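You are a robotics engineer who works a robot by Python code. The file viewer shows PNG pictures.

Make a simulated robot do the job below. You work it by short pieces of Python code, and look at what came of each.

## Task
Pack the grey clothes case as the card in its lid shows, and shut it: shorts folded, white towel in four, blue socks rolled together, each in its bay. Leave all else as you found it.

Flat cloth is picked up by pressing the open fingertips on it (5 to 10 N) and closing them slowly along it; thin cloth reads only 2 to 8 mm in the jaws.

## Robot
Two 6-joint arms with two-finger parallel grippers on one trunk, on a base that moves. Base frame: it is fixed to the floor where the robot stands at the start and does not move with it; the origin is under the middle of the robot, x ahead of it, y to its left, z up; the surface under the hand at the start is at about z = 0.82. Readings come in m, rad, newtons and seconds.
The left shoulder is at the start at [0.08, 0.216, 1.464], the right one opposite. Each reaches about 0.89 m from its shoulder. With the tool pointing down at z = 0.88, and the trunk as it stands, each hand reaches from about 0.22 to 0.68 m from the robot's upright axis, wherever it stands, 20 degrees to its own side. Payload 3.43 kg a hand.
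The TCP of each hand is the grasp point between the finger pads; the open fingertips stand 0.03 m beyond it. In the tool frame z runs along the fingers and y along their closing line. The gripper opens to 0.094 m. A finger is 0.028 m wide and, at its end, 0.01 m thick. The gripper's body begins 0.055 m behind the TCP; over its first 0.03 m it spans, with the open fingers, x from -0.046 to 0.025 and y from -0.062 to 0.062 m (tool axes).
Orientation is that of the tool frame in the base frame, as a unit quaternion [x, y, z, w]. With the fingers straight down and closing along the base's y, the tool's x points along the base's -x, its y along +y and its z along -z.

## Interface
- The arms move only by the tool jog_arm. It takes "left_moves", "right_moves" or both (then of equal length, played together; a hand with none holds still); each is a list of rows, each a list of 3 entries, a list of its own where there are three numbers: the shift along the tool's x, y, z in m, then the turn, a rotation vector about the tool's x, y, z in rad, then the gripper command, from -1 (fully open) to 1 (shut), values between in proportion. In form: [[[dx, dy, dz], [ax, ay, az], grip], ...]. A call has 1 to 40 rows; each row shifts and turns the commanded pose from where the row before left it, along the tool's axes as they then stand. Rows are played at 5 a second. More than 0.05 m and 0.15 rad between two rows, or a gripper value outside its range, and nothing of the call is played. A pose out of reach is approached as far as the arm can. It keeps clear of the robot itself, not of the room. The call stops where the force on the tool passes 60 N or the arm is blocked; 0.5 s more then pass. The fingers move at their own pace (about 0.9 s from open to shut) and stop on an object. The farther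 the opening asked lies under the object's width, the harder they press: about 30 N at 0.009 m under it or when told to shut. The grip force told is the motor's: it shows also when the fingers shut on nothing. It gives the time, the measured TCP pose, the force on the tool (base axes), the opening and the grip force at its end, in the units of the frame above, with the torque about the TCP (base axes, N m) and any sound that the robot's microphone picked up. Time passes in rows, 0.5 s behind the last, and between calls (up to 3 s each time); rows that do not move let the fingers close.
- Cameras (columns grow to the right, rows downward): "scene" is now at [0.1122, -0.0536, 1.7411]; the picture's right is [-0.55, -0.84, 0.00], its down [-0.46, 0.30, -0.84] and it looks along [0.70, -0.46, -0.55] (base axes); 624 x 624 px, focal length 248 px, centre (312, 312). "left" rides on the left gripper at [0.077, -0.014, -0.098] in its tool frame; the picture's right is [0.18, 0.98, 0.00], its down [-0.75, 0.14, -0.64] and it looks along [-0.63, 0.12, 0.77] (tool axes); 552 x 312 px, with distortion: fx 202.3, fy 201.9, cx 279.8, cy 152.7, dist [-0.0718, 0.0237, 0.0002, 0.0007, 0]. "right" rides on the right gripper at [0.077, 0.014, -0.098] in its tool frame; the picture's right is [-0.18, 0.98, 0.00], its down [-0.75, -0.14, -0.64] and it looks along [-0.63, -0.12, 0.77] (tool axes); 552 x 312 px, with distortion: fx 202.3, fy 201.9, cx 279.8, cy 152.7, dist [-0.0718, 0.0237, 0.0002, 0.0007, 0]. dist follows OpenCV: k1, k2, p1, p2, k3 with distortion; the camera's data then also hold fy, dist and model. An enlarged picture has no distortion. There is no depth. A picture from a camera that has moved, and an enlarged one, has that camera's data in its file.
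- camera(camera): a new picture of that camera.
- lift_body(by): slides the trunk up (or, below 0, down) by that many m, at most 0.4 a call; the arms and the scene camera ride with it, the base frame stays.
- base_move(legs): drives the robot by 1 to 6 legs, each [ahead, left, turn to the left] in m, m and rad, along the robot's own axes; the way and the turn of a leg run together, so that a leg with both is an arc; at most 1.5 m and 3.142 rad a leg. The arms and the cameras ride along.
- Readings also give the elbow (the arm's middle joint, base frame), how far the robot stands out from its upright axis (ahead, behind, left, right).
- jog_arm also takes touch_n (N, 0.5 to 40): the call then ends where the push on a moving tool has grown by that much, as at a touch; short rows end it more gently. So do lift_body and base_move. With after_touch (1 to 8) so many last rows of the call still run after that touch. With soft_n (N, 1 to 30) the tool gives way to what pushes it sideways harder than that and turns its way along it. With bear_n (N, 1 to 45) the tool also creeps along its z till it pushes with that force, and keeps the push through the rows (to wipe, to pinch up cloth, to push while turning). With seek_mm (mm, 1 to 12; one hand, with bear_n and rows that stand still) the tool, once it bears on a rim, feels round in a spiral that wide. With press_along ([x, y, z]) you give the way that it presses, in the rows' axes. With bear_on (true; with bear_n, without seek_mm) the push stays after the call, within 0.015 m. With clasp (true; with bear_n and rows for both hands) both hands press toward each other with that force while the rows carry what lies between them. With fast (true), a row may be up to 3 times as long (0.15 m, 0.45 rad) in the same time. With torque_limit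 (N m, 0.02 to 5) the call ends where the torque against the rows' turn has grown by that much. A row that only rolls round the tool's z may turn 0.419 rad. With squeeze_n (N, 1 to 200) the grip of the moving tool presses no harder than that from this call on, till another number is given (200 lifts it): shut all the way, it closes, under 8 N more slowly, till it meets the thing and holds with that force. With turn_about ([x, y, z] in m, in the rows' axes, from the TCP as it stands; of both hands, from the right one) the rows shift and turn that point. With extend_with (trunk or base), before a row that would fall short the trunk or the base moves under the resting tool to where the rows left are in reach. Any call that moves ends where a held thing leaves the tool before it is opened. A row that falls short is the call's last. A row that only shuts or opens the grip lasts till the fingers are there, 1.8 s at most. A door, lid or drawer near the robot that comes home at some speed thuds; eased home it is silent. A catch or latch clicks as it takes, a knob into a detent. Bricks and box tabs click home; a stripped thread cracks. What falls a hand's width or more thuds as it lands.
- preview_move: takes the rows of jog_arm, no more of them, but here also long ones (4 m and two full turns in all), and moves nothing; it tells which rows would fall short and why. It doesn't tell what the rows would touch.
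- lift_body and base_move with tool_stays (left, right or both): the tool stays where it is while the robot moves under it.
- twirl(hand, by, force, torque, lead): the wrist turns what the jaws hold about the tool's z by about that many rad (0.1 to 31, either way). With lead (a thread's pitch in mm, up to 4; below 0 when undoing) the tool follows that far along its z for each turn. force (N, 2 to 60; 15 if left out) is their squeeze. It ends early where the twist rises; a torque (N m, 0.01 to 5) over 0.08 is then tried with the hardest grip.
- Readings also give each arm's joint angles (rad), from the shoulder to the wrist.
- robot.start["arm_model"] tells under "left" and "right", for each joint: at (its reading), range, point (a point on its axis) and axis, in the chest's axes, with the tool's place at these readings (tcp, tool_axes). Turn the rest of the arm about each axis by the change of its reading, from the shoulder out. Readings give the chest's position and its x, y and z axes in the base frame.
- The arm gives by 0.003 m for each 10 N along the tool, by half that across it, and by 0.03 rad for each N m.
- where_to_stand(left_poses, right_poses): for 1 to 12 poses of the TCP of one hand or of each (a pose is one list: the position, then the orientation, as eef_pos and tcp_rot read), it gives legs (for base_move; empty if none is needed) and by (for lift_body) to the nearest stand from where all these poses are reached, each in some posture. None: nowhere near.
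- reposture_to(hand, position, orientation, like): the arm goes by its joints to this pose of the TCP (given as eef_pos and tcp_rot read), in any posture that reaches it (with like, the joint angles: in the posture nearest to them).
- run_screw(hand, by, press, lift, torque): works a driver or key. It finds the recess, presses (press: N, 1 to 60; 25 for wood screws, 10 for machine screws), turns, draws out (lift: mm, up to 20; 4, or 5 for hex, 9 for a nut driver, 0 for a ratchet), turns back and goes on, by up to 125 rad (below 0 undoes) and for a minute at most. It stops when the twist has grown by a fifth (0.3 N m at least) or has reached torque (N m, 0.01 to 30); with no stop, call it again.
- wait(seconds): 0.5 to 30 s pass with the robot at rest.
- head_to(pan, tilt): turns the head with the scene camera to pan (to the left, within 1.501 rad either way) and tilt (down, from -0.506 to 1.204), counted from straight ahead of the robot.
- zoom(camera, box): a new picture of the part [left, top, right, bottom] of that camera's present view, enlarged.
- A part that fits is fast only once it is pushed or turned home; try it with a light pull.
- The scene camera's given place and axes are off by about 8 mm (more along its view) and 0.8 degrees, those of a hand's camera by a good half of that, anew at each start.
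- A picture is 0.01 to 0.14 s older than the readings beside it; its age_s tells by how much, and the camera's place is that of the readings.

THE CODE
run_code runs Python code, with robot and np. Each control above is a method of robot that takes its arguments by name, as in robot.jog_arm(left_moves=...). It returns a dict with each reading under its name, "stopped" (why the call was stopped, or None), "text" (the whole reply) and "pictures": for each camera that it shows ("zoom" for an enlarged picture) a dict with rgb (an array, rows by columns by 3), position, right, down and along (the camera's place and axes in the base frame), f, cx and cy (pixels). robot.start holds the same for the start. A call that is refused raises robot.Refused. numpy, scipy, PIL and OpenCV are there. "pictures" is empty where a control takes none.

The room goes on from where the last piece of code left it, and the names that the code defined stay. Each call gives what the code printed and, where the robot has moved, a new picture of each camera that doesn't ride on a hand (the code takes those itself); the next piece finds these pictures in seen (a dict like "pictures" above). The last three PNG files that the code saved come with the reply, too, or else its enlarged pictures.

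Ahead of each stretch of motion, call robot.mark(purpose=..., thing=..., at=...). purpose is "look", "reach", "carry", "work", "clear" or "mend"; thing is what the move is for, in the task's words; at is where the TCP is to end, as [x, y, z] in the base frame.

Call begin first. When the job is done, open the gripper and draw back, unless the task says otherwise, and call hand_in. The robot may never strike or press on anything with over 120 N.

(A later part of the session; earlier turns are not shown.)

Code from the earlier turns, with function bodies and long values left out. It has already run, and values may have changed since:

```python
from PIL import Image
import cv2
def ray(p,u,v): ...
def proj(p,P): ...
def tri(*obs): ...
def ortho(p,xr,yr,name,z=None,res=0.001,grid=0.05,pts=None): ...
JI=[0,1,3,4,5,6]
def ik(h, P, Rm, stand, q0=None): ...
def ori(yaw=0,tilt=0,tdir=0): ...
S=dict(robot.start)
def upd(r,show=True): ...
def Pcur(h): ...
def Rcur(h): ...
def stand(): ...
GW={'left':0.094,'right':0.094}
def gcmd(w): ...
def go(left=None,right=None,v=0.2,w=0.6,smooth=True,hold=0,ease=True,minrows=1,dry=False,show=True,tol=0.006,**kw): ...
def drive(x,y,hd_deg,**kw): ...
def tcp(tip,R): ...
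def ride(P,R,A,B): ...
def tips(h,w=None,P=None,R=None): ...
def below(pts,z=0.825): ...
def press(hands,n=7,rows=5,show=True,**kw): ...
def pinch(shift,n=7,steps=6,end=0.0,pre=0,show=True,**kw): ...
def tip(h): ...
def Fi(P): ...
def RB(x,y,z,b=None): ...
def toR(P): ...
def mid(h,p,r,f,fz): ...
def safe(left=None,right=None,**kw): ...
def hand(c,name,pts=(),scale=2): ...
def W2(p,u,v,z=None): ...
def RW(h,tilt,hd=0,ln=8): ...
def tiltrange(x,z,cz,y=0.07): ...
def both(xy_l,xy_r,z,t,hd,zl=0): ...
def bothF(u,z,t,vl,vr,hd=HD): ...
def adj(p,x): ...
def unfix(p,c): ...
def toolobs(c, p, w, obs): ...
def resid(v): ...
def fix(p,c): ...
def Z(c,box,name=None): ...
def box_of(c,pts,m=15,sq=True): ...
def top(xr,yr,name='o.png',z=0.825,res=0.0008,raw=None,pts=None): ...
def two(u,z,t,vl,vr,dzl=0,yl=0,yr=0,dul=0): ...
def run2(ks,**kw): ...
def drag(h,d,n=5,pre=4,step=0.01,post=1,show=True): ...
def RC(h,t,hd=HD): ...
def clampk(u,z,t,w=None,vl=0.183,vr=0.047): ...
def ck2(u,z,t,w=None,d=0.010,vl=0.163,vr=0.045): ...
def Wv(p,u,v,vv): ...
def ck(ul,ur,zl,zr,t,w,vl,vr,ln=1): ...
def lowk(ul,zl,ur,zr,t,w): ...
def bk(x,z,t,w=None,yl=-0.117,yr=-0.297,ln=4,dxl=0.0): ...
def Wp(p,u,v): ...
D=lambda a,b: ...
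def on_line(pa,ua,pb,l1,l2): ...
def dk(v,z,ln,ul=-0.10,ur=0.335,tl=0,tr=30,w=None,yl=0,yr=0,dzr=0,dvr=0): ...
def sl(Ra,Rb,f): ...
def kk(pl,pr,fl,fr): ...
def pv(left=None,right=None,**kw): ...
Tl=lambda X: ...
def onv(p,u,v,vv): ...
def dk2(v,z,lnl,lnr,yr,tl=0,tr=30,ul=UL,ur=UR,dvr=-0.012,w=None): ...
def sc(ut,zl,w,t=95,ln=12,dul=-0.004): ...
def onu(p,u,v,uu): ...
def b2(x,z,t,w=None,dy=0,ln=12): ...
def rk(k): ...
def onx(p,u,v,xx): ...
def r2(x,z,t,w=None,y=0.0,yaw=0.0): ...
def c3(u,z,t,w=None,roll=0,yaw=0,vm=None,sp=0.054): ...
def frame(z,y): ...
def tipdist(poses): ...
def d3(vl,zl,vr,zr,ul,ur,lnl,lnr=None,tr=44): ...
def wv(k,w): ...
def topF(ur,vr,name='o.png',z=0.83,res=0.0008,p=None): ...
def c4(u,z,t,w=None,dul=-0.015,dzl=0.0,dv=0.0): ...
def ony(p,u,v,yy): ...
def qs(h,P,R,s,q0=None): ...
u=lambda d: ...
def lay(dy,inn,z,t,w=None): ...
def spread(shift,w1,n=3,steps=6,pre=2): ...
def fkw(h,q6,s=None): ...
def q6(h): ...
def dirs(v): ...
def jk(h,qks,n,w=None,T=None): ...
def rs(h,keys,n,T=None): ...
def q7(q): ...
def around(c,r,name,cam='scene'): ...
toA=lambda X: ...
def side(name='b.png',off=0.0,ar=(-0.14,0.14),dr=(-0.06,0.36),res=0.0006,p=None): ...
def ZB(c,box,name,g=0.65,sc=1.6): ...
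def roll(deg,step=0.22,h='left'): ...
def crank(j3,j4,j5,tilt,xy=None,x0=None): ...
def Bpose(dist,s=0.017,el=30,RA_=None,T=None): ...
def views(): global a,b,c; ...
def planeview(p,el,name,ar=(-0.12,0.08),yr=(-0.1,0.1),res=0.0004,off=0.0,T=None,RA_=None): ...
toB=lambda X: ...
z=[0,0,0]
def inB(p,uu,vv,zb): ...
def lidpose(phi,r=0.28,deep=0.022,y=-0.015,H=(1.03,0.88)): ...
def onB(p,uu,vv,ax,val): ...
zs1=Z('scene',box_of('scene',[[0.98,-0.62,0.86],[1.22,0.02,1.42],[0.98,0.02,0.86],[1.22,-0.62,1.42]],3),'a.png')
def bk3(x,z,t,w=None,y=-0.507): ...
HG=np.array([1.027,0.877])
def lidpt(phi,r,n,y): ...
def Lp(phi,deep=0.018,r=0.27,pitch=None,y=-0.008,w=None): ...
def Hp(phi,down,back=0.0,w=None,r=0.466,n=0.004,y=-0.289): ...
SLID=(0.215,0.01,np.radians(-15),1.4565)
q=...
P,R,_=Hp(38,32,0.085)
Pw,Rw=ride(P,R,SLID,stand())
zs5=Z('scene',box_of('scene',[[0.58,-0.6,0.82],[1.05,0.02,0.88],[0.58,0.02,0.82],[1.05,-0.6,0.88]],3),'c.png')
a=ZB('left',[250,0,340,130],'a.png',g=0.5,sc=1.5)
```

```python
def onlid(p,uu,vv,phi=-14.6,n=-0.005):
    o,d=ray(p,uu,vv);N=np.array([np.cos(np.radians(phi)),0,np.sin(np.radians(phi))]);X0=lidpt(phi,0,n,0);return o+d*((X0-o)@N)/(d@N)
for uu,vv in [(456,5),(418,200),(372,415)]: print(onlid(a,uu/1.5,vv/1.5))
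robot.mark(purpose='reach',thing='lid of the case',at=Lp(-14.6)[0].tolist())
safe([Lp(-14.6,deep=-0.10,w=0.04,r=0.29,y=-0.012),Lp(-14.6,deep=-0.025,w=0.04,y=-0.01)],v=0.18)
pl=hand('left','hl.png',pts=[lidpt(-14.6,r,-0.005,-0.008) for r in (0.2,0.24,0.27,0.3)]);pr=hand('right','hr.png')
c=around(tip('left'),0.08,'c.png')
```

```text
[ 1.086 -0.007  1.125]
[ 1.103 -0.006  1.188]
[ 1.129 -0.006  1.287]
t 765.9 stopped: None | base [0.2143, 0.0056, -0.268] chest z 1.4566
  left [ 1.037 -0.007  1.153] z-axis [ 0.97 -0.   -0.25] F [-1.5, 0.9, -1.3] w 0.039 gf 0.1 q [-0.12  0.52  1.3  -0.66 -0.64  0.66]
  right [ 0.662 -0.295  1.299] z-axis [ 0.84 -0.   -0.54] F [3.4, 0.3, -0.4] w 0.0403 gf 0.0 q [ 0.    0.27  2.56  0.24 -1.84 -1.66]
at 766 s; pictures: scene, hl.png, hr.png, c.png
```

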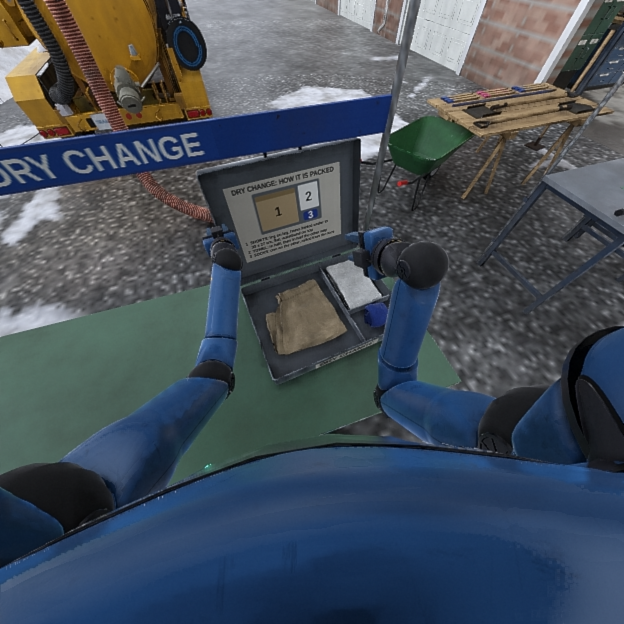

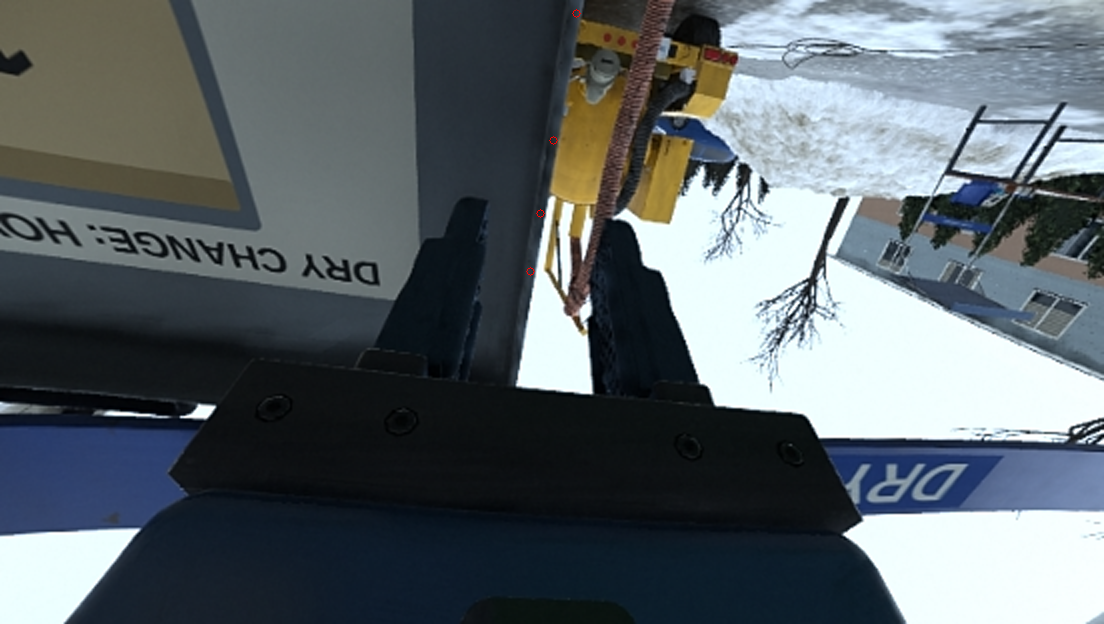

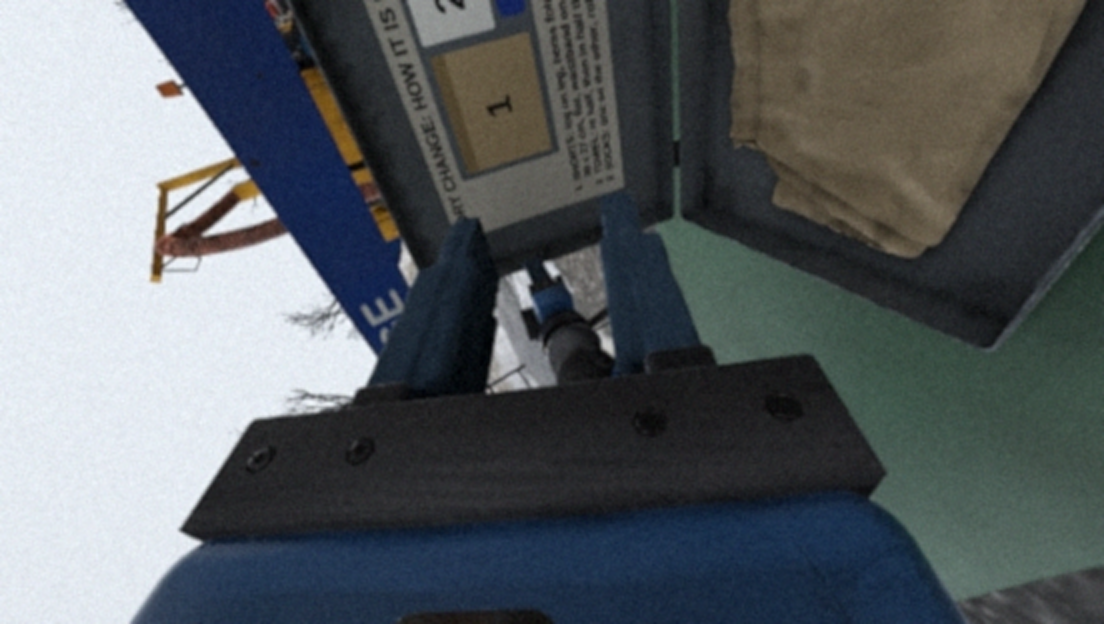

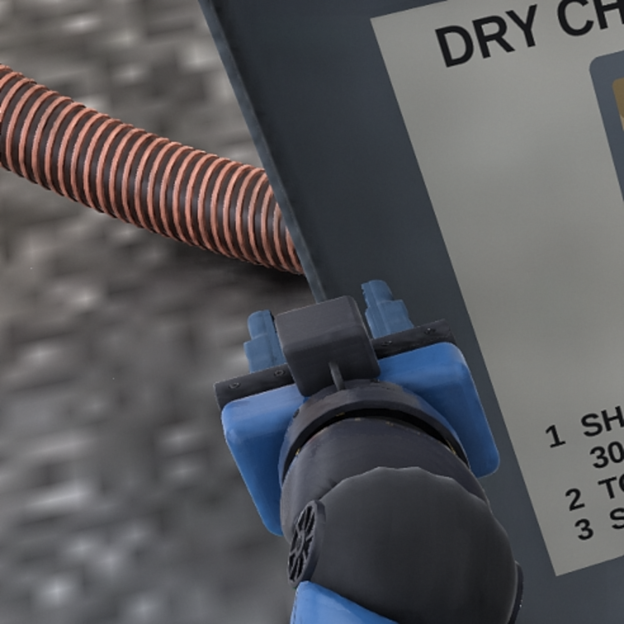

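```python
X,e=tri((c,371,18),(a,265/1.5,260/1.5),(zs1,98,287));N=np.array([np.cos(np.radians(-14.6)),0,np.sin(np.radians(-14.6))])
print(X,e,'depth',(X-lidpt(-14.6,0,-0.005,0))@N)
o=Z('right',[235,110,305,160],'b.png')
```

```text
[ 1.152 -0.069  1.223] [0.0005834682591921794, 0.0017833970684812013, 0.002150886176871236] depth 0.03826873869908178
at 766 s; pictures: b.png
```

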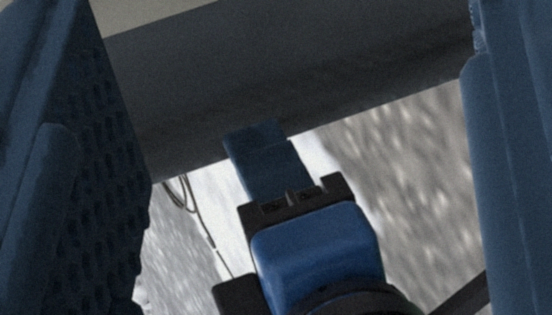

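```python
D=0.022;YW=-0.0085
safe([Lp(-14.6,deep=D,y=YW,w=0.025)],v=0.06)
r=upd(robot.jog_arm(left_moves=[[z,z,gcmd(0)]]*6,squeeze_n=15));GW['left']=0.0
robot.mark(purpose='work',thing='lid of the case',at=Lp(38,deep=D,pitch=26,y=YW)[0].tolist())
r=safe([Lp(p_,deep=D,y=YW) for p_ in(-12,-9,-6,-3)],v=0.025,touch_n=12)
print(r['text'][:400])
zs6=around([1.1,-0.29,1.3],[0.06,0.14,0.06],'b.png')
```

```text
t 767.8 stopped: None | base [0.2143, 0.0056, -0.268] chest z 1.4566
  left [ 1.083 -0.009  1.142] z-axis [ 0.97  0.   -0.25] F [-1.4, 3.6, -0.1] w 0.0237 gf 0.0 q [-0.09  0.67  1.02 -0.78 -0.51  0.8 ]
  right [ 0.662 -0.296  1.298] z-axis [ 0.84 -0.   -0.54] F [4.1, 1.1, -0.3] w 0.0403 gf 0.0 q [ 0.    0.27  2.56  0.24 -1.84 -1.66]
t 770.8 stopped: None | base [0.2143, 0.0056, -0.268] chest z 1.4565
  left [ 1.083 -0.007  1.141] z-axis [ 0.97  0.   -0.25] F [-1.6, 5.0, -0.2] w 0.0038 gf 15.3 q [-0.09  0.66  1.02 -0.77 -0.51  0.8 ]
  right [ 0.663 -0.295  1.298] z-axis [ 0.84 -0.   -0.54] F [4.2, 1.2, -0.5] w 0.0403 gf 0.1 q [ 0.    0.27  2.56  0.24 -1.84 -1.66]
t 772.4 stopped: stopped in row 5 (left hand): the force on the tool changed by as much as was asked; the commanded pose now lies on the row's line, as far along as the tool got | base [0.2139, 0.0056, -0.268] chest z 1.4565
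  left [ 1.073 -0.007  1.141] z-axis [ 0.98  0.01 -0.21] F [-0.4, 4.0, 1.0] w 0.0038 gf 15.0 q [-0.1   0.62  1.07 -0.85 -0.51  0.87]
  right [ 0.663 -0.295  1.298] z-axis [ 0.84 -0.   -0.54] F [2.1, 1.8, -0.7] w 0.0403 gf 0.0 q [ 0.    0.28  2.56  0.24 -1.84 -1.66]
clock: 772.4
left_eef_pos: [1.0732, -0.0073, 1.1411]
left_tcp_rot: [-0.005, 0.779, 0.004, 0.627]
left_force: [-0.4, 4.0, 1.0]
left_torque: [-0.02, 0.47, 0.12]
left_grip_width: 0.0038
left_grip_force: 15.0
left_joint angles: [-0.101, 0.625, 0.0, 1.066, -0.852, -0.508, 0.869]
left_elbow: [0.573, 0.105, 1.185]
right_eef_pos: [0.6632, -0.2949, 1.2983]
right_tcp_rot: [-0.62, 0.621, -0.339, 0.339]
right
at 772 s; pictures: scene, b.png
```

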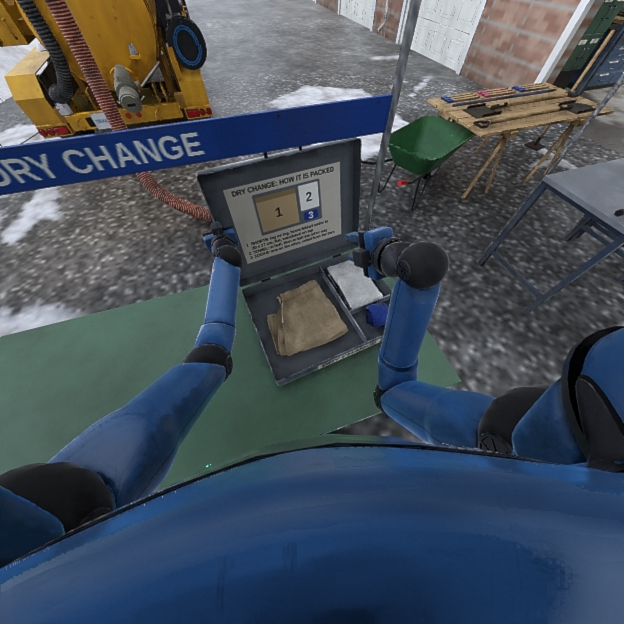

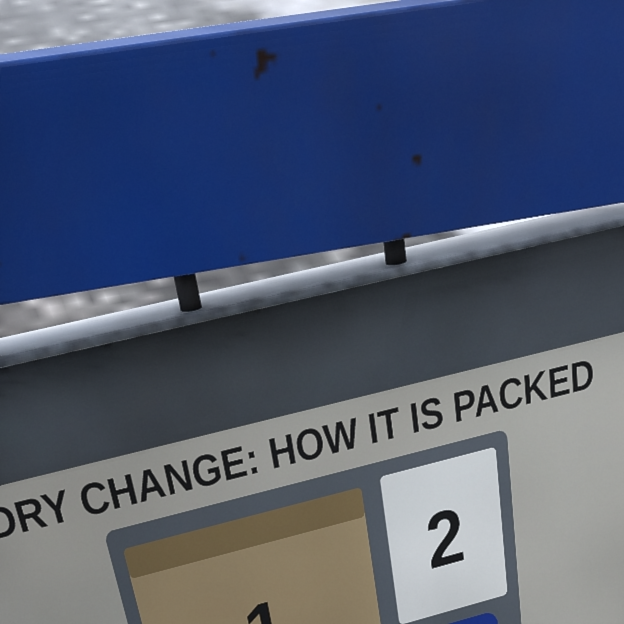

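```python
zs7=Z('scene',box_of('scene',[[0.58,-0.6,0.82],[1.05,0.02,0.88],[0.58,0.02,0.82],[1.05,-0.6,0.88]],3),'c.png')
im0=ortho(zs5,(0.55,1.08),(-0.62,0.04),None,z=0.87,res=0.0008);im1=ortho(zs7,(0.55,1.08),(-0.62,0.04),None,z=0.87,res=0.0008)
g0=cv2.cvtColor(im0,cv2.COLOR_RGB2GRAY);g1=cv2.cvtColor(im1,cv2.COLOR_RGB2GRAY)
Image.fromarray(np.clip(1.5*np.dstack([g0,g1,g1]).astype(float),0,255).astype(np.uint8)).save('o.png')
print('post L',onx(zs6,190,308,1.141),onx(zs6,190,308,1.135),onx(zs6,190,308,1.13));print('rust',onx(zs6,242,259,1.117),onx(zs6,406,235,1.108))
print(r['text'][400:])
pl=hand('left','hl.png')
```

```text
post L [ 1.141 -0.228  1.295] [ 1.135 -0.227  1.298] [ 1.13  -0.226  1.3  ]
rust [ 1.117 -0.254  1.324] [ 1.108 -0.342  1.324]
_force: [2.1, 1.8, -0.7]
right_torque: [0.11, 0.02, -0.35]
right_grip_width: 0.0403
right_grip_force: 0.0
right_joint angles: [0.005, 0.276, 0.0, 2.559, 0.236, -1.843, -1.655]
right_elbow: [0.363, -0.26, 1.1181]
left joints allow a turn about the tool's z of: [3.84, -2.094]
trunk travel left (down, up): [-0.788, 0.052]
robot x, y, heading: [0.2139, 0.0056, -0.268]
stands out: [0.87, 0.39, 0.34, 0.34]
chest position: [0.2151, 0.006, 1.4565]
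chest axes: [[0.9645, -0.2642, -0.0011], [0.2642, 0.9645, -0.0008], [0.0013, 0.0005, 1.0]]
head pan, tilt: [-0.15, 1.002]
stopped in row 5 (left hand): the force on the tool changed by as much as was asked; the commanded pose now lies on the row's line, as far along as the tool got
at 772 s; pictures: c.png, o.png, hl.png
```

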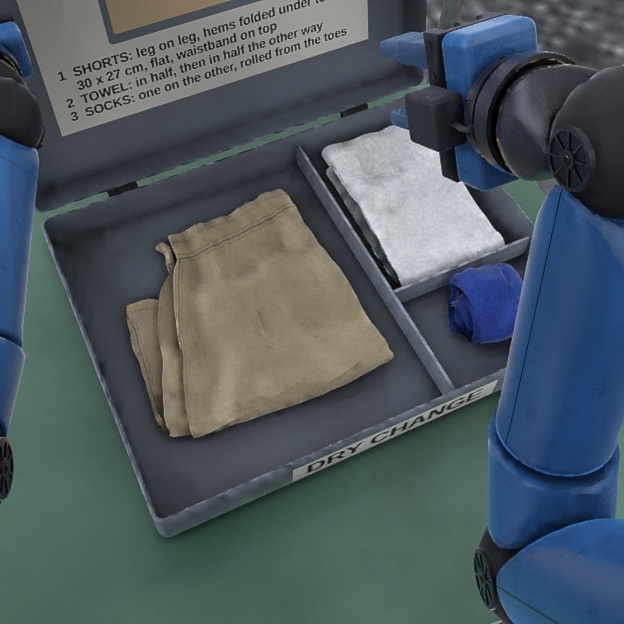

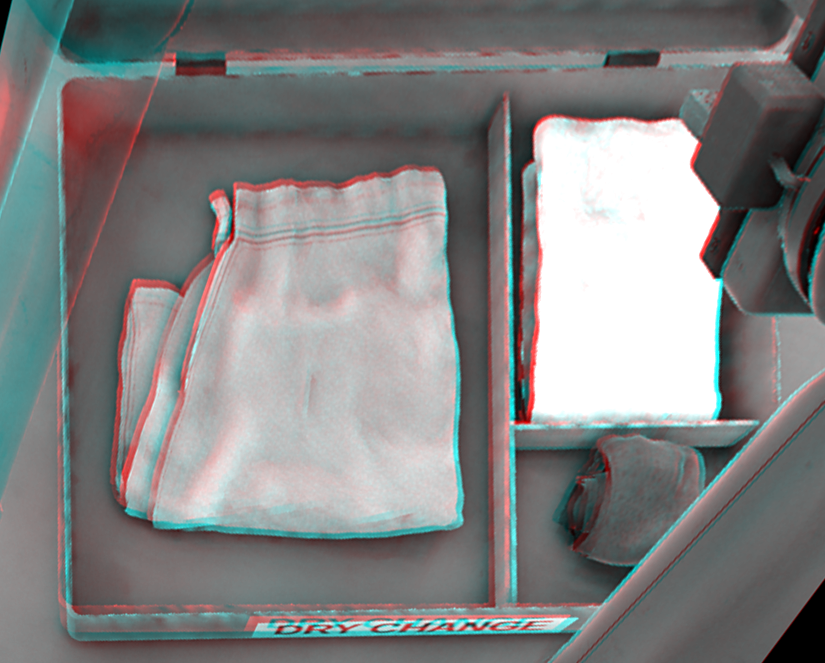

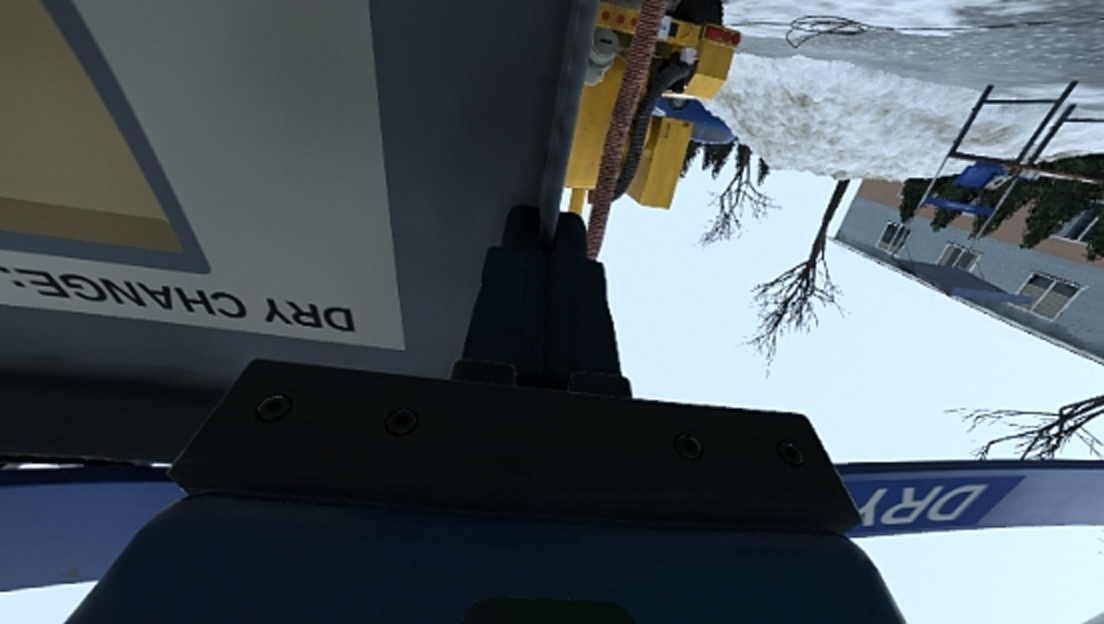

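```python
a=ZB('left',[0,210,100,260],'a.png',g=0.5,sc=1.8)
b=ZB('right',[115,0,215,70],'b.png',g=0.5,sc=1.6)
print(a['position'],b['position'])
```

```text
[ 0.963 -0.017  1.086] [ 0.576 -0.365  1.334]
at 772 s; pictures: a.png, b.png
```

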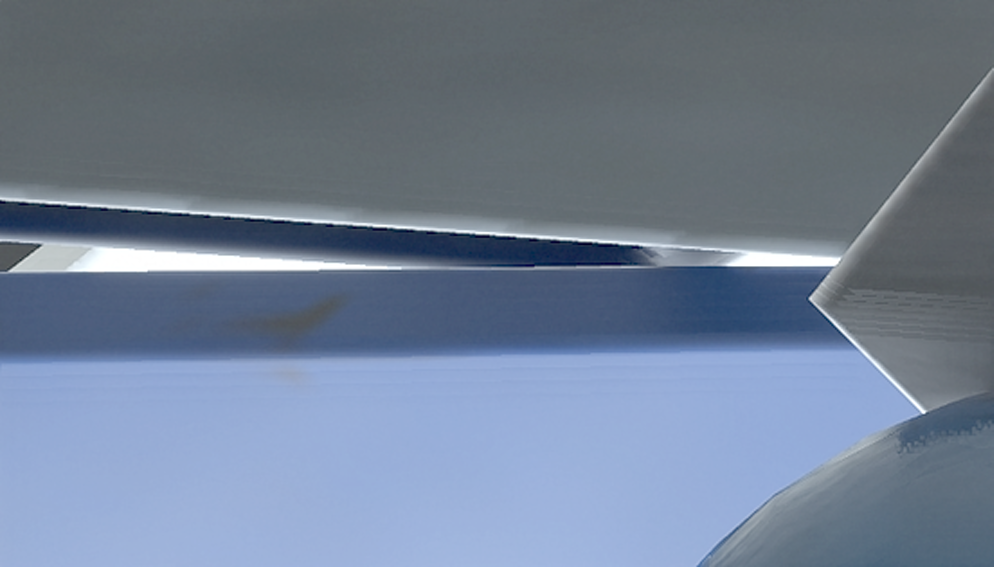

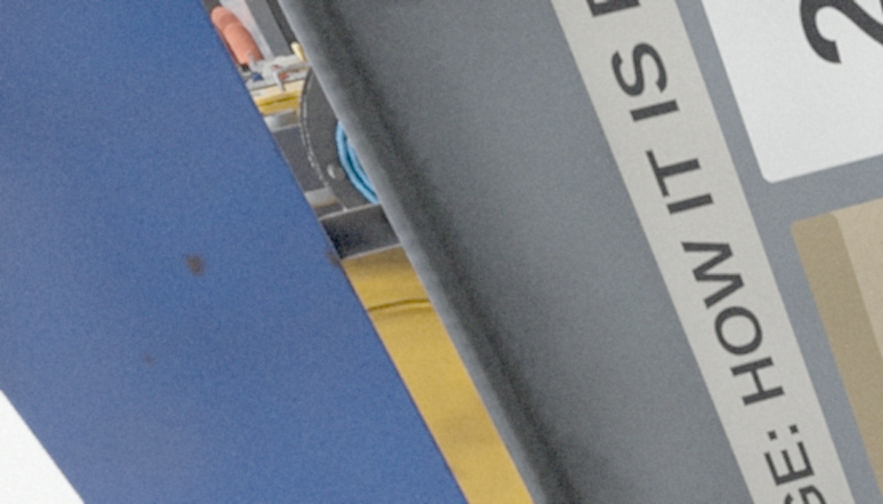

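```python
s=1.8
def onz(p,uu,vv,z):
    o,d=ray(p,uu,vv);return o+d*(z-o[2])/d[2]
print('rust on front',tri((a,290/s,375/s),(zs6,242,259)))
for zz in (1.318,1.321,1.324):
    print(zz,'front',onz(a,700/s,350/s,zz),'back',onz(a,700/s,267/s,zz),'| front',onz(a,100/s,360/s,zz),'back',onz(a,100/s,272/s,zz))
for yy in (-0.226,-0.229,-0.232): print('post',yy,ony(a,700/s,262/s,yy))
print('post base',tri((a,700/s,250/s),(zs6,190,300)))
print('right post',tri((b,372/1.6,228/1.6),(zs6,395,255)))
print('bar',[onz(a,200/s,232/s,zz) for zz in (1.33,1.335,1.34)])
```

```text
rust on front (array([ 1.12 , -0.253,  1.324]), [0.0013671135568510224, 0.0013671135568512007])
1.318 front [ 1.122 -0.21   1.318] back [ 1.132 -0.219  1.318] | front [ 1.116 -0.264  1.318] back [ 1.127 -0.274  1.318]
1.321 front [ 1.124 -0.213  1.321] back [ 1.134 -0.221  1.321] | front [ 1.118 -0.267  1.321] back [ 1.129 -0.277  1.321]
1.324 front [ 1.126 -0.215  1.324] back [ 1.137 -0.224  1.324] | front [ 1.12  -0.27   1.324] back [ 1.131 -0.281  1.324]
post -0.226 [ 1.139 -0.226  1.326]
post -0.229 [ 1.141 -0.229  1.329]
post -0.232 [ 1.144 -0.232  1.333]
post base (array([ 1.127, -0.22 ,  1.309]), [0.006099246264342585, 0.006099246264342839])
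right post (array([ 1.136, -0.346,  1.303]), [0.0007226980312822881, 0.0007226980312823321])
bar [array([ 1.141, -0.283,  1.33 ]), array([ 1.145, -0.289,  1.335]), array([ 1.148, -0.294,  1.34 ])]
at 772 s; pictures: none, as the robot has not moved
```

```python
robot.mark(purpose='mend',thing='lid of the case',at=Lp(-23,deep=D,y=YW)[0].tolist())
r=safe([Lp(p_,deep=D,y=YW) for p_ in(-14.6,-17,-20,-23)],v=0.015,touch_n=7)
zs8=Z('scene',box_of('scene',[[0.58,-0.6,0.82],[1.05,0.02,0.88],[0.58,0.02,0.82],[1.05,-0.6,0.88]],3),'c.png')
im1=ortho(zs8,(0.55,1.08),(-0.62,0.04),None,z=0.87,res=0.0008);g1=cv2.cvtColor(im1,cv2.COLOR_RGB2GRAY)
Image.fromarray(np.clip(1.5*np.dstack([g0,g1,g1]).astype(float),0,255).astype(np.uint8)).save('o.png')
zs9=around([1.1,-0.29,1.3],[0.06,0.14,0.06],'b.png')
```

```text
t 773.8 stopped: stopped in row 4 (left hand): the force on the tool changed by as much as was asked; the commanded pose now lies on the row's line, as far along as the tool got | base [0.2144, 0.0055, -0.269] chest z 1.4565
  left [ 1.077 -0.011  1.142] z-axis [ 0.97  0.   -0.22] F [0.1, 2.1, -0.1] w 0.0038 gf 15.5 q [-0.1   0.64  1.05 -0.81 -0.5   0.83]
  right [ 0.664 -0.296  1.298] z-axis [ 0.84 -0.   -0.54] F [2.6, 0.4, -1.2] w 0.0403 gf 0.1 q [ 0.    0.27  2.56  0.24 -1.84 -1.66]
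at 774 s; pictures: scene, c.png, o.png, b.png
```

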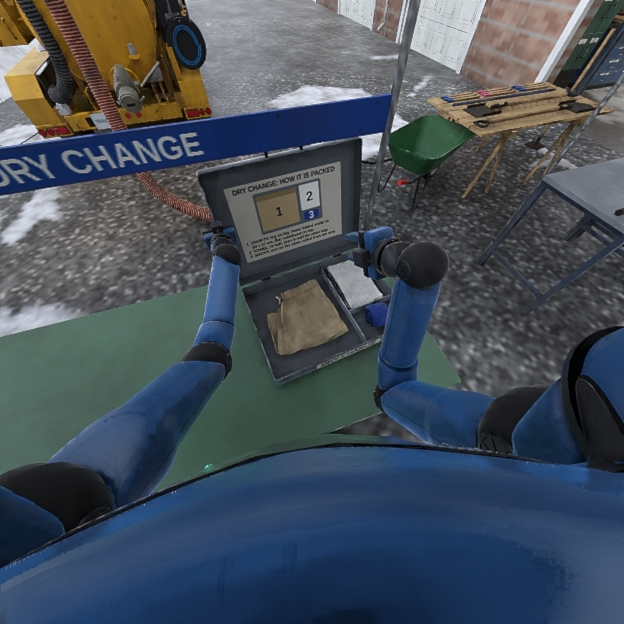

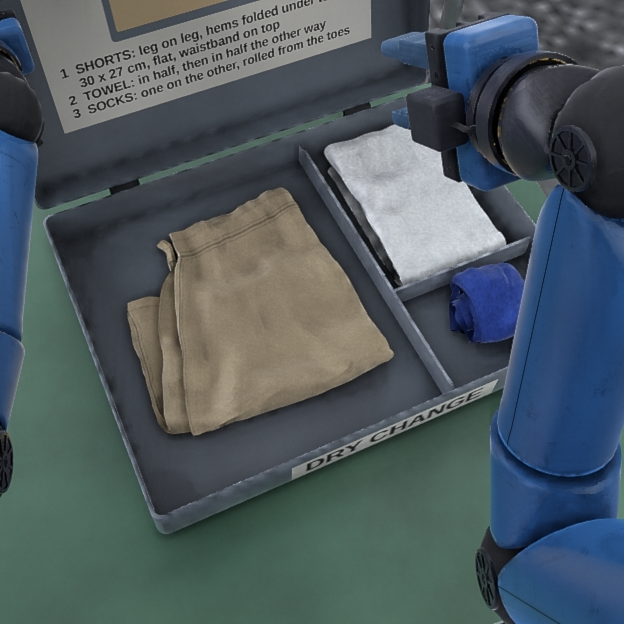

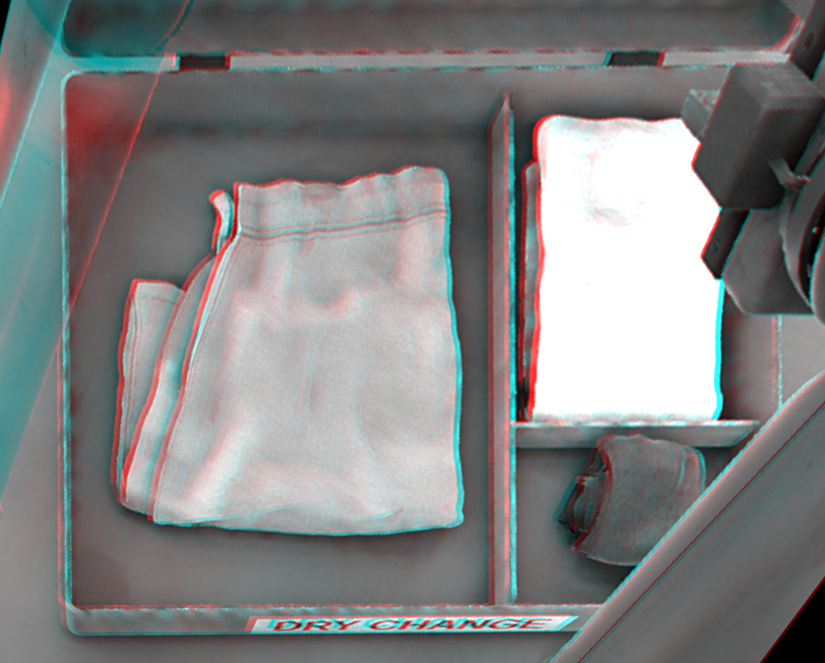

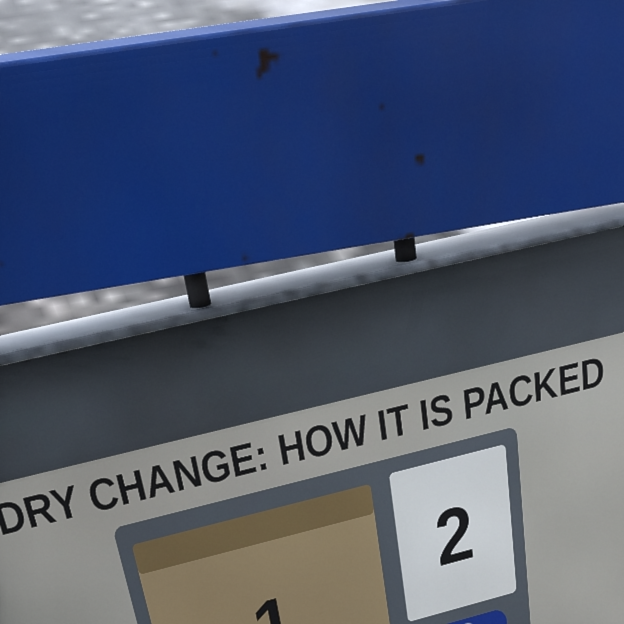

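```python
pl2=hand('left','hl.png')
a2=ZB('left',[0,210,100,260],'a.png',g=0.5,sc=1.8)
# card corner: before the pull, after the pull, now
print('before',tri((c,371,18),(zs1,98,287)))
cn=around(np.array([1.152,-0.069,1.223]),0.04,'c.png')
print(proj(cn,np.array([1.152,-0.069,1.223])),proj(pl2,np.array([1.152,-0.069,1.223]))*2)
print('post L now',[onx(zs9,200,305,x) for x in (1.135,1.141)],'rust',onx(zs9,245,258,1.117))
```

```text
before (array([ 1.157, -0.07 ,  1.22 ]), [0.00046070082519885443, 0.0004607008251989672])
[323.058 323.332] [411.252 352.548]
post L now [array([ 1.135, -0.231,  1.299]), array([ 1.141, -0.232,  1.296])] rust [ 1.117 -0.254  1.325]
at 774 s; pictures: hl.png, a.png, c.png
```

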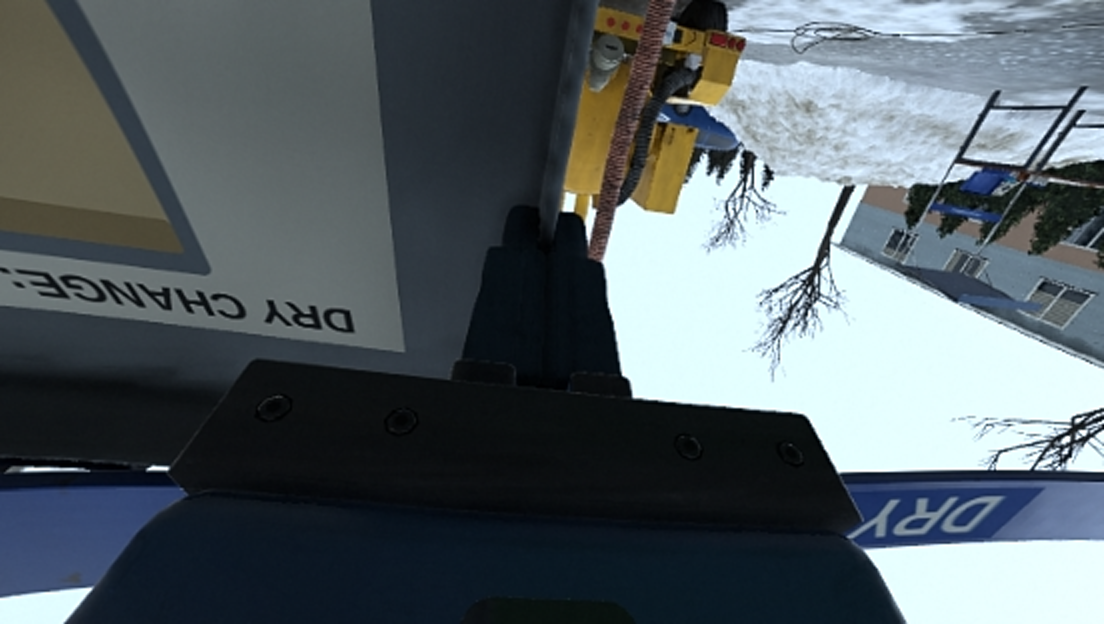

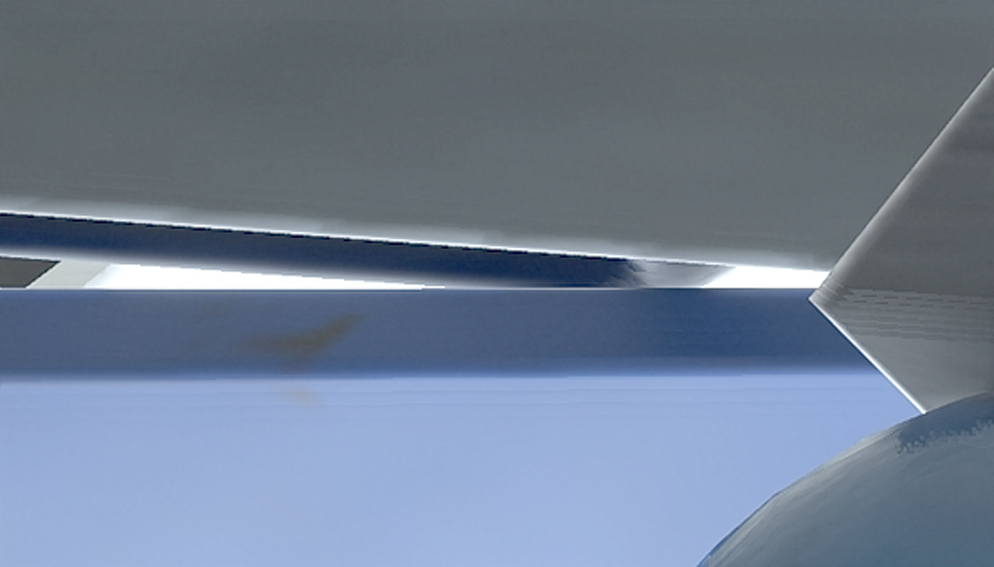

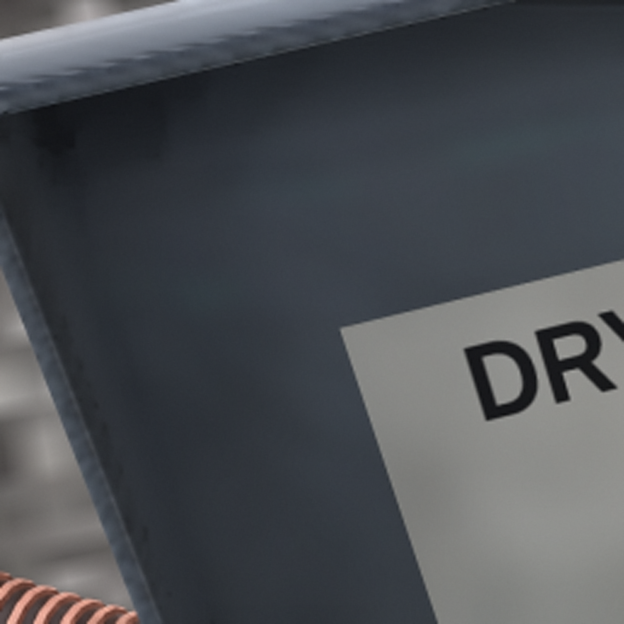

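```python
from scipy.optimize import brentq
def oncirc(p,uu,vv,R_):
    o,d=ray(p,uu,vv);f=lambda t:np.hypot((o+t*d)[0]-HG[0],(o+t*d)[2]-HG[1])-R_
    ts=np.linspace(0.3,1.3,400);v=[f(t) for t in ts];out=[]
    for i in range(399):
        if v[i]*v[i+1]<0:
            X=o+d*brentq(f,ts[i],ts[i+1]);out.append((X.round(4),round(float(np.degrees(np.arctan2(HG[0]-X[0],X[2]-HG[1]))),2)))
    return out
Rk=np.hypot(0.127,0.345)
print('before',oncirc(c,371,18,Rk));print('now   ',oncirc(cn,341,328,Rk))
print('tri now',tri((cn,341,328),(pl2,405/2,351/2)),'tri after pull',onz(pl,405/2,350/2,1.223))
for nm,p_,uv in [('before',zs5,(367,41)),('pull',zs7,(369,41)),('now',zs8,(371,39))]: print(nm,onx(p_,*uv,1.09))
```

```text
before [(array([ 1.153, -0.07 ,  1.222]), -20.1), (array([ 1.253, -0.075,  1.167]), -37.98)]
now    [(array([ 1.144, -0.072,  1.226]), -18.55), (array([ 1.263, -0.079,  1.159]), -39.88)]
tri now (array([ 1.151, -0.072,  1.222]), [0.0001887637368521041, 0.00018876373685204156]) tri after pull [ 1.15  -0.069  1.223]
before [ 1.09  -0.511  0.932]
pull [ 1.09  -0.512  0.932]
now [ 1.09  -0.514  0.935]
at 774 s; pictures: none, as the robot has not moved
```

```python
SP=(0.095,0.006,np.radians(-15.4),1.4565)
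PIV=np.array([1.020,0.82])
def Wp(al,pull,t=None,w=None,zt=0.846,x0=0.600,y=-0.290):
    "right hand on the case's front wall: case tipped back by al deg and drawn toward the robot by pull"
    a=np.radians(al);dx,dz=x0-PIV[0],zt+0.012-PIV[1]
    cpt=np.array([PIV[0]-pull+dx*np.cos(a)+dz*np.sin(a),y,PIV[1]-dx*np.sin(a)+dz*np.cos(a)])
    R=ori(90,2-0.75*al if t is None else t,0);return tcp(cpt+0.012*R[:,2],R),R,w
for cz in (1.4565,1.5):
  q=S['right_joint angles']
  for al,pu in [(0,0),(9.5,0),(9.5,0.11),(6,0.125),(0,0.125)]:
    P,R,_=Wp(al,pu);q,e,pp=ik('right',P,R,SP[:3]+(cz,),q);print(cz,al,pu,P,q[JI],round(e,4))
ortho(zs8,(0.55,0.70),(-0.45,0.03),'o.png',z=0.872,res=0.0005,grid=0.02);
```

```text
1.4565 0 0 [ 0.599 -0.29   0.876] [-0.129  0.374  1.149  0.005 -1.489 -1.711] 0.0
1.4565 9.5 0 [ 0.614 -0.29   0.945] [-0.14   0.486  1.186 -0.012 -1.761 -1.701] 0.0
1.4565 9.5 0.11 [ 0.504 -0.29   0.945] [-0.106  0.165  1.658 -0.015 -1.912 -1.738] 0.0
1.4565 6 0.125 [ 0.482 -0.29   0.92 ] [-0.093  0.074  1.695 -0.008 -1.813 -1.749] 0.0
1.4565 0 0.125 [ 0.474 -0.29   0.876] [-0.081  0.007  1.637  0.006 -1.61  -1.758] 0.0
1.5 0 0 [ 0.599 -0.29   0.876] [-0.129  0.413  0.948  0.005 -1.327 -1.711] 0.0
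1.5 9.5 0 [ 0.614 -0.29   0.945] [-0.14   0.499  1.027 -0.012 -1.616 -1.7  ] 0.0
1.5 9.5 0.11 [ 0.504 -0.29   0.945] [-0.106  0.157  1.533 -0.015 -1.778 -1.736] 0.0
1.5 6 0.125 [ 0.482 -0.29   0.92 ] [-0.093  0.072  1.561 -0.008 -1.677 -1.748] 0.0
1.5 0 0.125 [ 0.474 -0.29   0.876] [-0.081  0.021  1.484  0.006 -1.471 -1.759] 0.0
at 774 s; pictures: o.png
```

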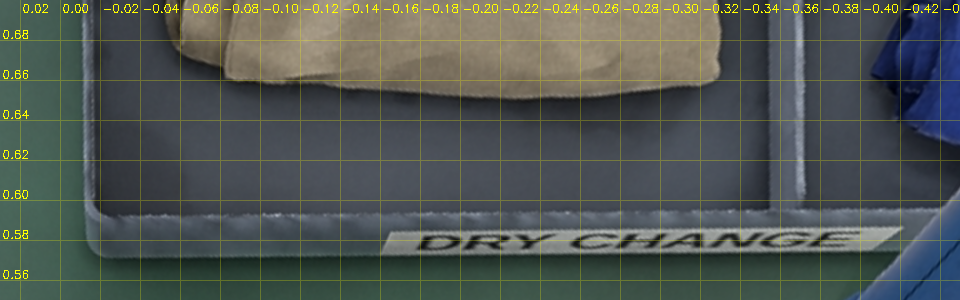

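```python
robot.mark(purpose='mend',thing='grey clothes case',at=Wp(0,0,x0=0.592)[0].tolist())
go([(Pcur('left')+[0.003,0,0],None,0.03)],hold=1,minrows=2)
P,R,_=Wp(0,0,t=6,x0=0.592,zt=0.915);Ph,Rh=ride(P,R,SP,stand())
kr=[(np.array([0.69,-0.293,1.12]),sl(Rcur('right'),Rh,0.4),None),(Ph,Rh,0.035)]
kl=[(Pcur('left')-0.035*Rcur('left')[:,2],None,0.04),(Pcur('left')-0.06*Rcur('left')[:,2],None,0.04)]
safe(kl,kr,v=0.22,w=0.6)
drive(SP[0],SP[1],-15.4)
pr=hand('right','hr.png',pts=[[0.592,y,0.872] for y in(-0.2,-0.25,-0.29,-0.33,-0.37)]);pl=hand('left','hl.png')
zs10=Z('scene',box_of('scene',[[0.45,-0.6,0.82],[1.05,0.02,0.88],[0.45,0.02,0.82],[1.05,-0.6,0.88]],3),'c.png')
```

```text
t 774.8 stopped: None | base [0.2143, 0.0056, -0.268] chest z 1.4566
  left [ 1.079 -0.011  1.144] z-axis [ 0.97 -0.01 -0.23] F [0.0, 3.0, 1.6] w 0.0298 gf 0.0 q [-0.09  0.65  1.05 -0.78 -0.49  0.8 ]
  right [ 0.663 -0.296  1.298] z-axis [ 0.84 -0.   -0.54] F [2.7, 1.3, -0.7] w 0.0403 gf 0.1 q [ 0.    0.27  2.56  0.24 -1.84 -1.66]
t 777.2 stopped: None | base [0.2143, 0.0056, -0.268] chest z 1.4566
  left [ 1.021 -0.01   1.158] z-axis [ 0.97 -0.02 -0.23] F [-1.3, 1.8, 0.4] w 0.041 gf 0.0 q [-0.13  0.47  1.38 -0.65 -0.64  0.64]
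  right [ 0.709 -0.291  0.945] z-axis [ 0.11  0.   -0.99] F [4.3, -2.0, -0.4] w 0.0368 gf 0.0 q [-0.12  0.29  1.49  0.02 -1.67 -1.72]
t 779.0 stopped: None | base [0.0928, 0.004, -0.271] chest z 1.4566
  left [ 0.896 -0.011  1.16 ] z-axis [ 0.97 -0.02 -0.22] F [-3.3, 0.7, 1.0] w 0.041 gf 0.1 q [-0.13  0.47  1.39 -0.65 -0.64  0.64]
  right [ 0.584 -0.291  0.946] z-axis [ 0.11 -0.   -0.99] F [3.6, 0.8, -1.4] w 0.0368 gf 0.0 q [-0.12  0.29  1.49  0.02 -1.67 -1.72]
at 779 s; pictures: scene, hr.png, hl.png, c.png
```

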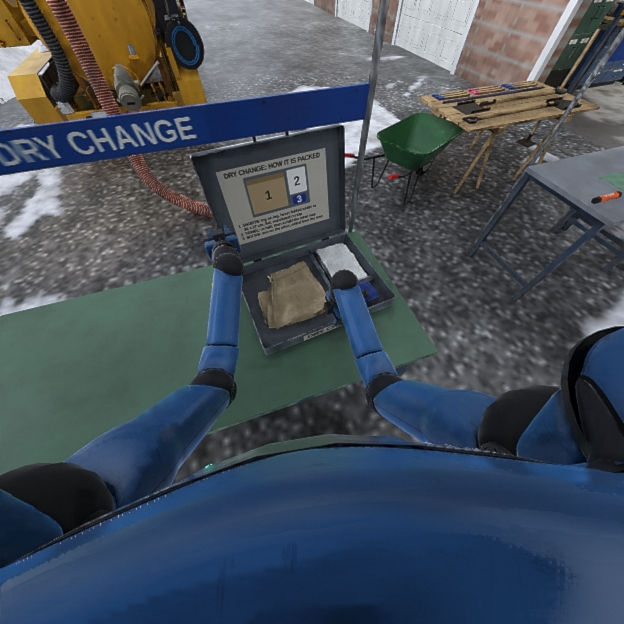

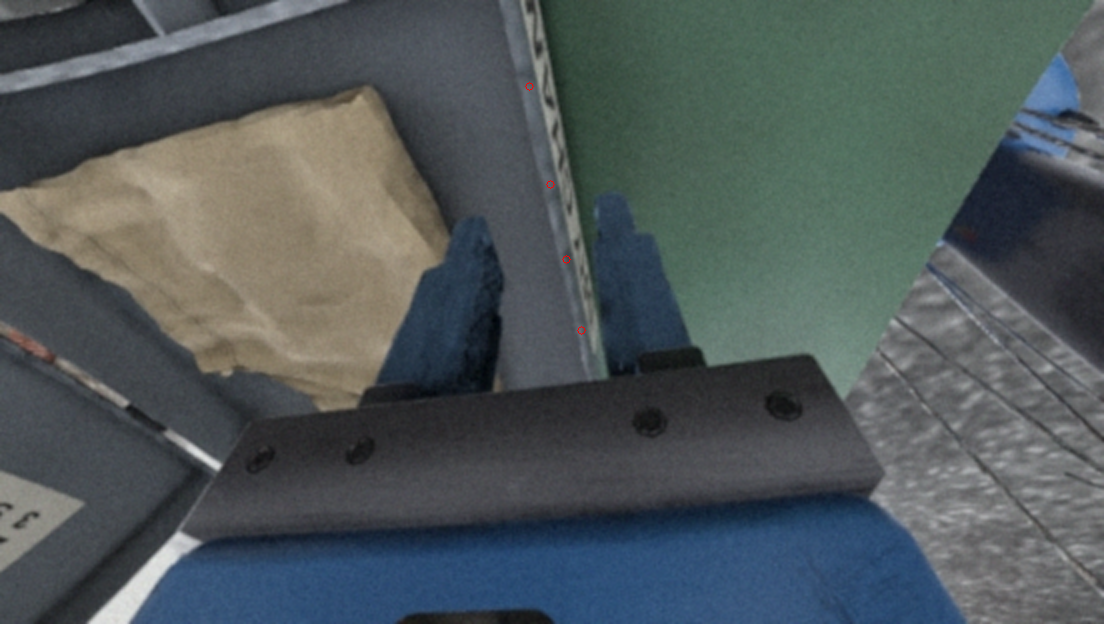

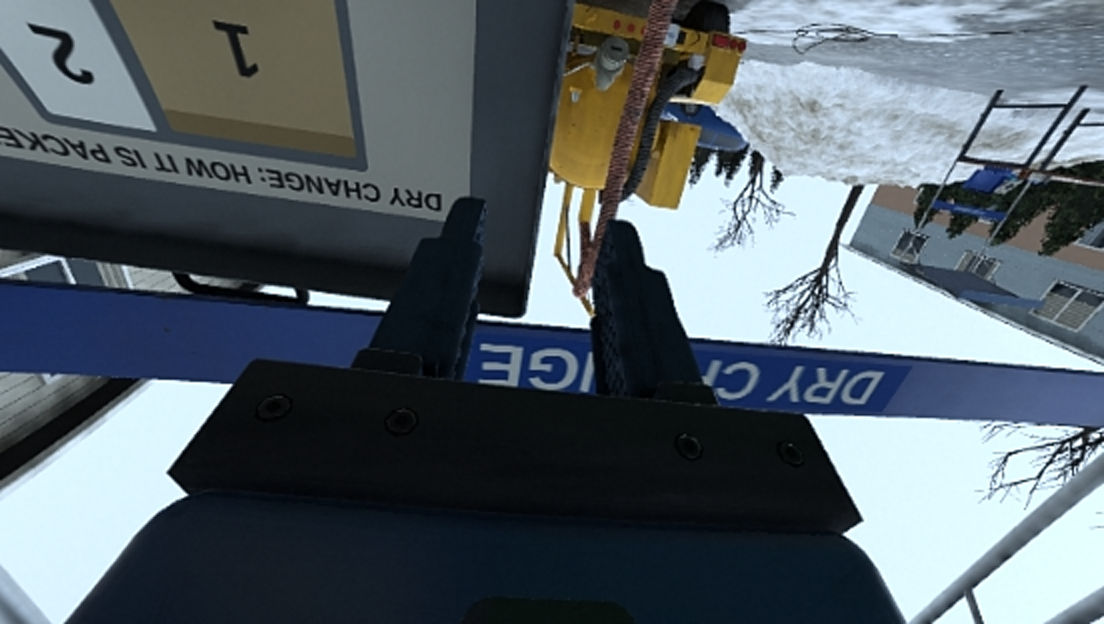

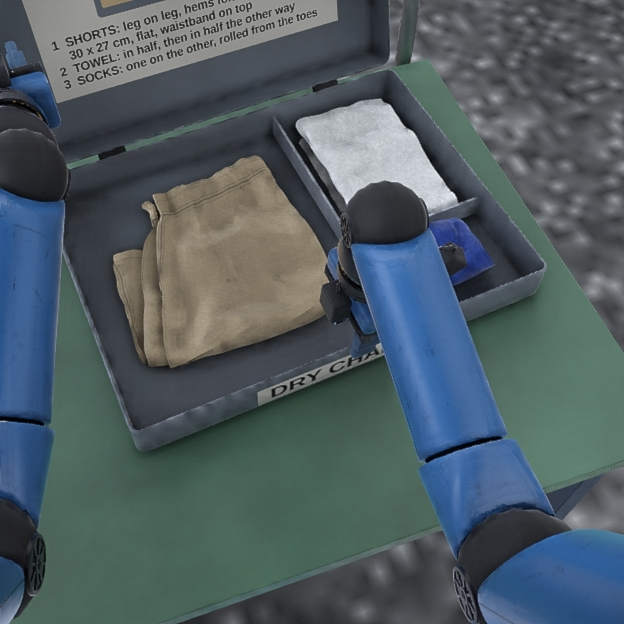

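```python
X0=0.595;YG=-0.292
W_=lambda al,pu,**k:Wp(al,pu,x0=X0,y=YG,**k)
safe(right=[W_(0,0,zt=0.885,t=3),W_(0,0,w=0.025)],v=0.1)
r=upd(robot.jog_arm(right_moves=[[z,z,gcmd(0)]]*5,squeeze_n=28));GW['right']=0.0
robot.mark(purpose='work',thing='grey clothes case',at=W_(9.5,0)[0].tolist())
r=safe(right=[W_(a_,0) for a_ in (3,6,9.5)],v=0.04,hold=2)
a=ZB('left',[60,105,200,175],'a.png',g=0.5,sc=1.8)
zs11=Z('scene',box_of('scene',[[0.55,-0.6,0.82],[1.2,0.02,1.35],[0.55,0.02,0.82],[1.2,-0.6,1.35]],3),'c.png')
```

```text
t 780.5 stopped: None | base [0.0928, 0.004, -0.271] chest z 1.4566
  left [ 0.899 -0.011  1.158] z-axis [ 0.97 -0.02 -0.23] F [-3.1, 1.5, 0.6] w 0.041 gf 0.0 q [-0.13  0.47  1.38 -0.65 -0.64  0.64]
  right [ 0.597 -0.292  0.875] z-axis [ 0.03 -0.   -1.  ] F [2.6, -0.3, 0.1] w 0.0246 gf 0.1 q [-0.13  0.38  1.14  0.   -1.48 -1.71]
t 782.0 stopped: None | base [0.0928, 0.004, -0.271] chest z 1.4565
  left [ 0.898 -0.011  1.159] z-axis [ 0.97 -0.02 -0.23] F [-2.6, 1.7, 0.8] w 0.041 gf 0.1 q [-0.13  0.47  1.38 -0.65 -0.64  0.64]
  right [ 0.593 -0.292  0.874] z-axis [ 0.02 -0.   -1.  ] F [-4.6, -0.4, -0.5] w 0.0086 gf 30.0 q [-0.13  0.37  1.14  0.   -1.49 -1.72]
t 784.9 stopped: None | base [0.0928, 0.004, -0.271] chest z 1.4565
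  left [ 0.9   -0.012  1.158] z-axis [ 0.97 -0.02 -0.23] F [-4.8, 2.2, -0.1] w 0.041 gf 0.0 q [-0.13  0.47  1.38 -0.65 -0.64  0.64]
  right [ 0.61  -0.292  0.942] z-axis [-0.09  0.   -1.  ] F [-0.7, -1.0, -9.7] w 0.009 gf 29.5 q [-0.14  0.48  1.19 -0.01 -1.76 -1.71]
at 785 s; pictures: scene, a.png, c.png
```

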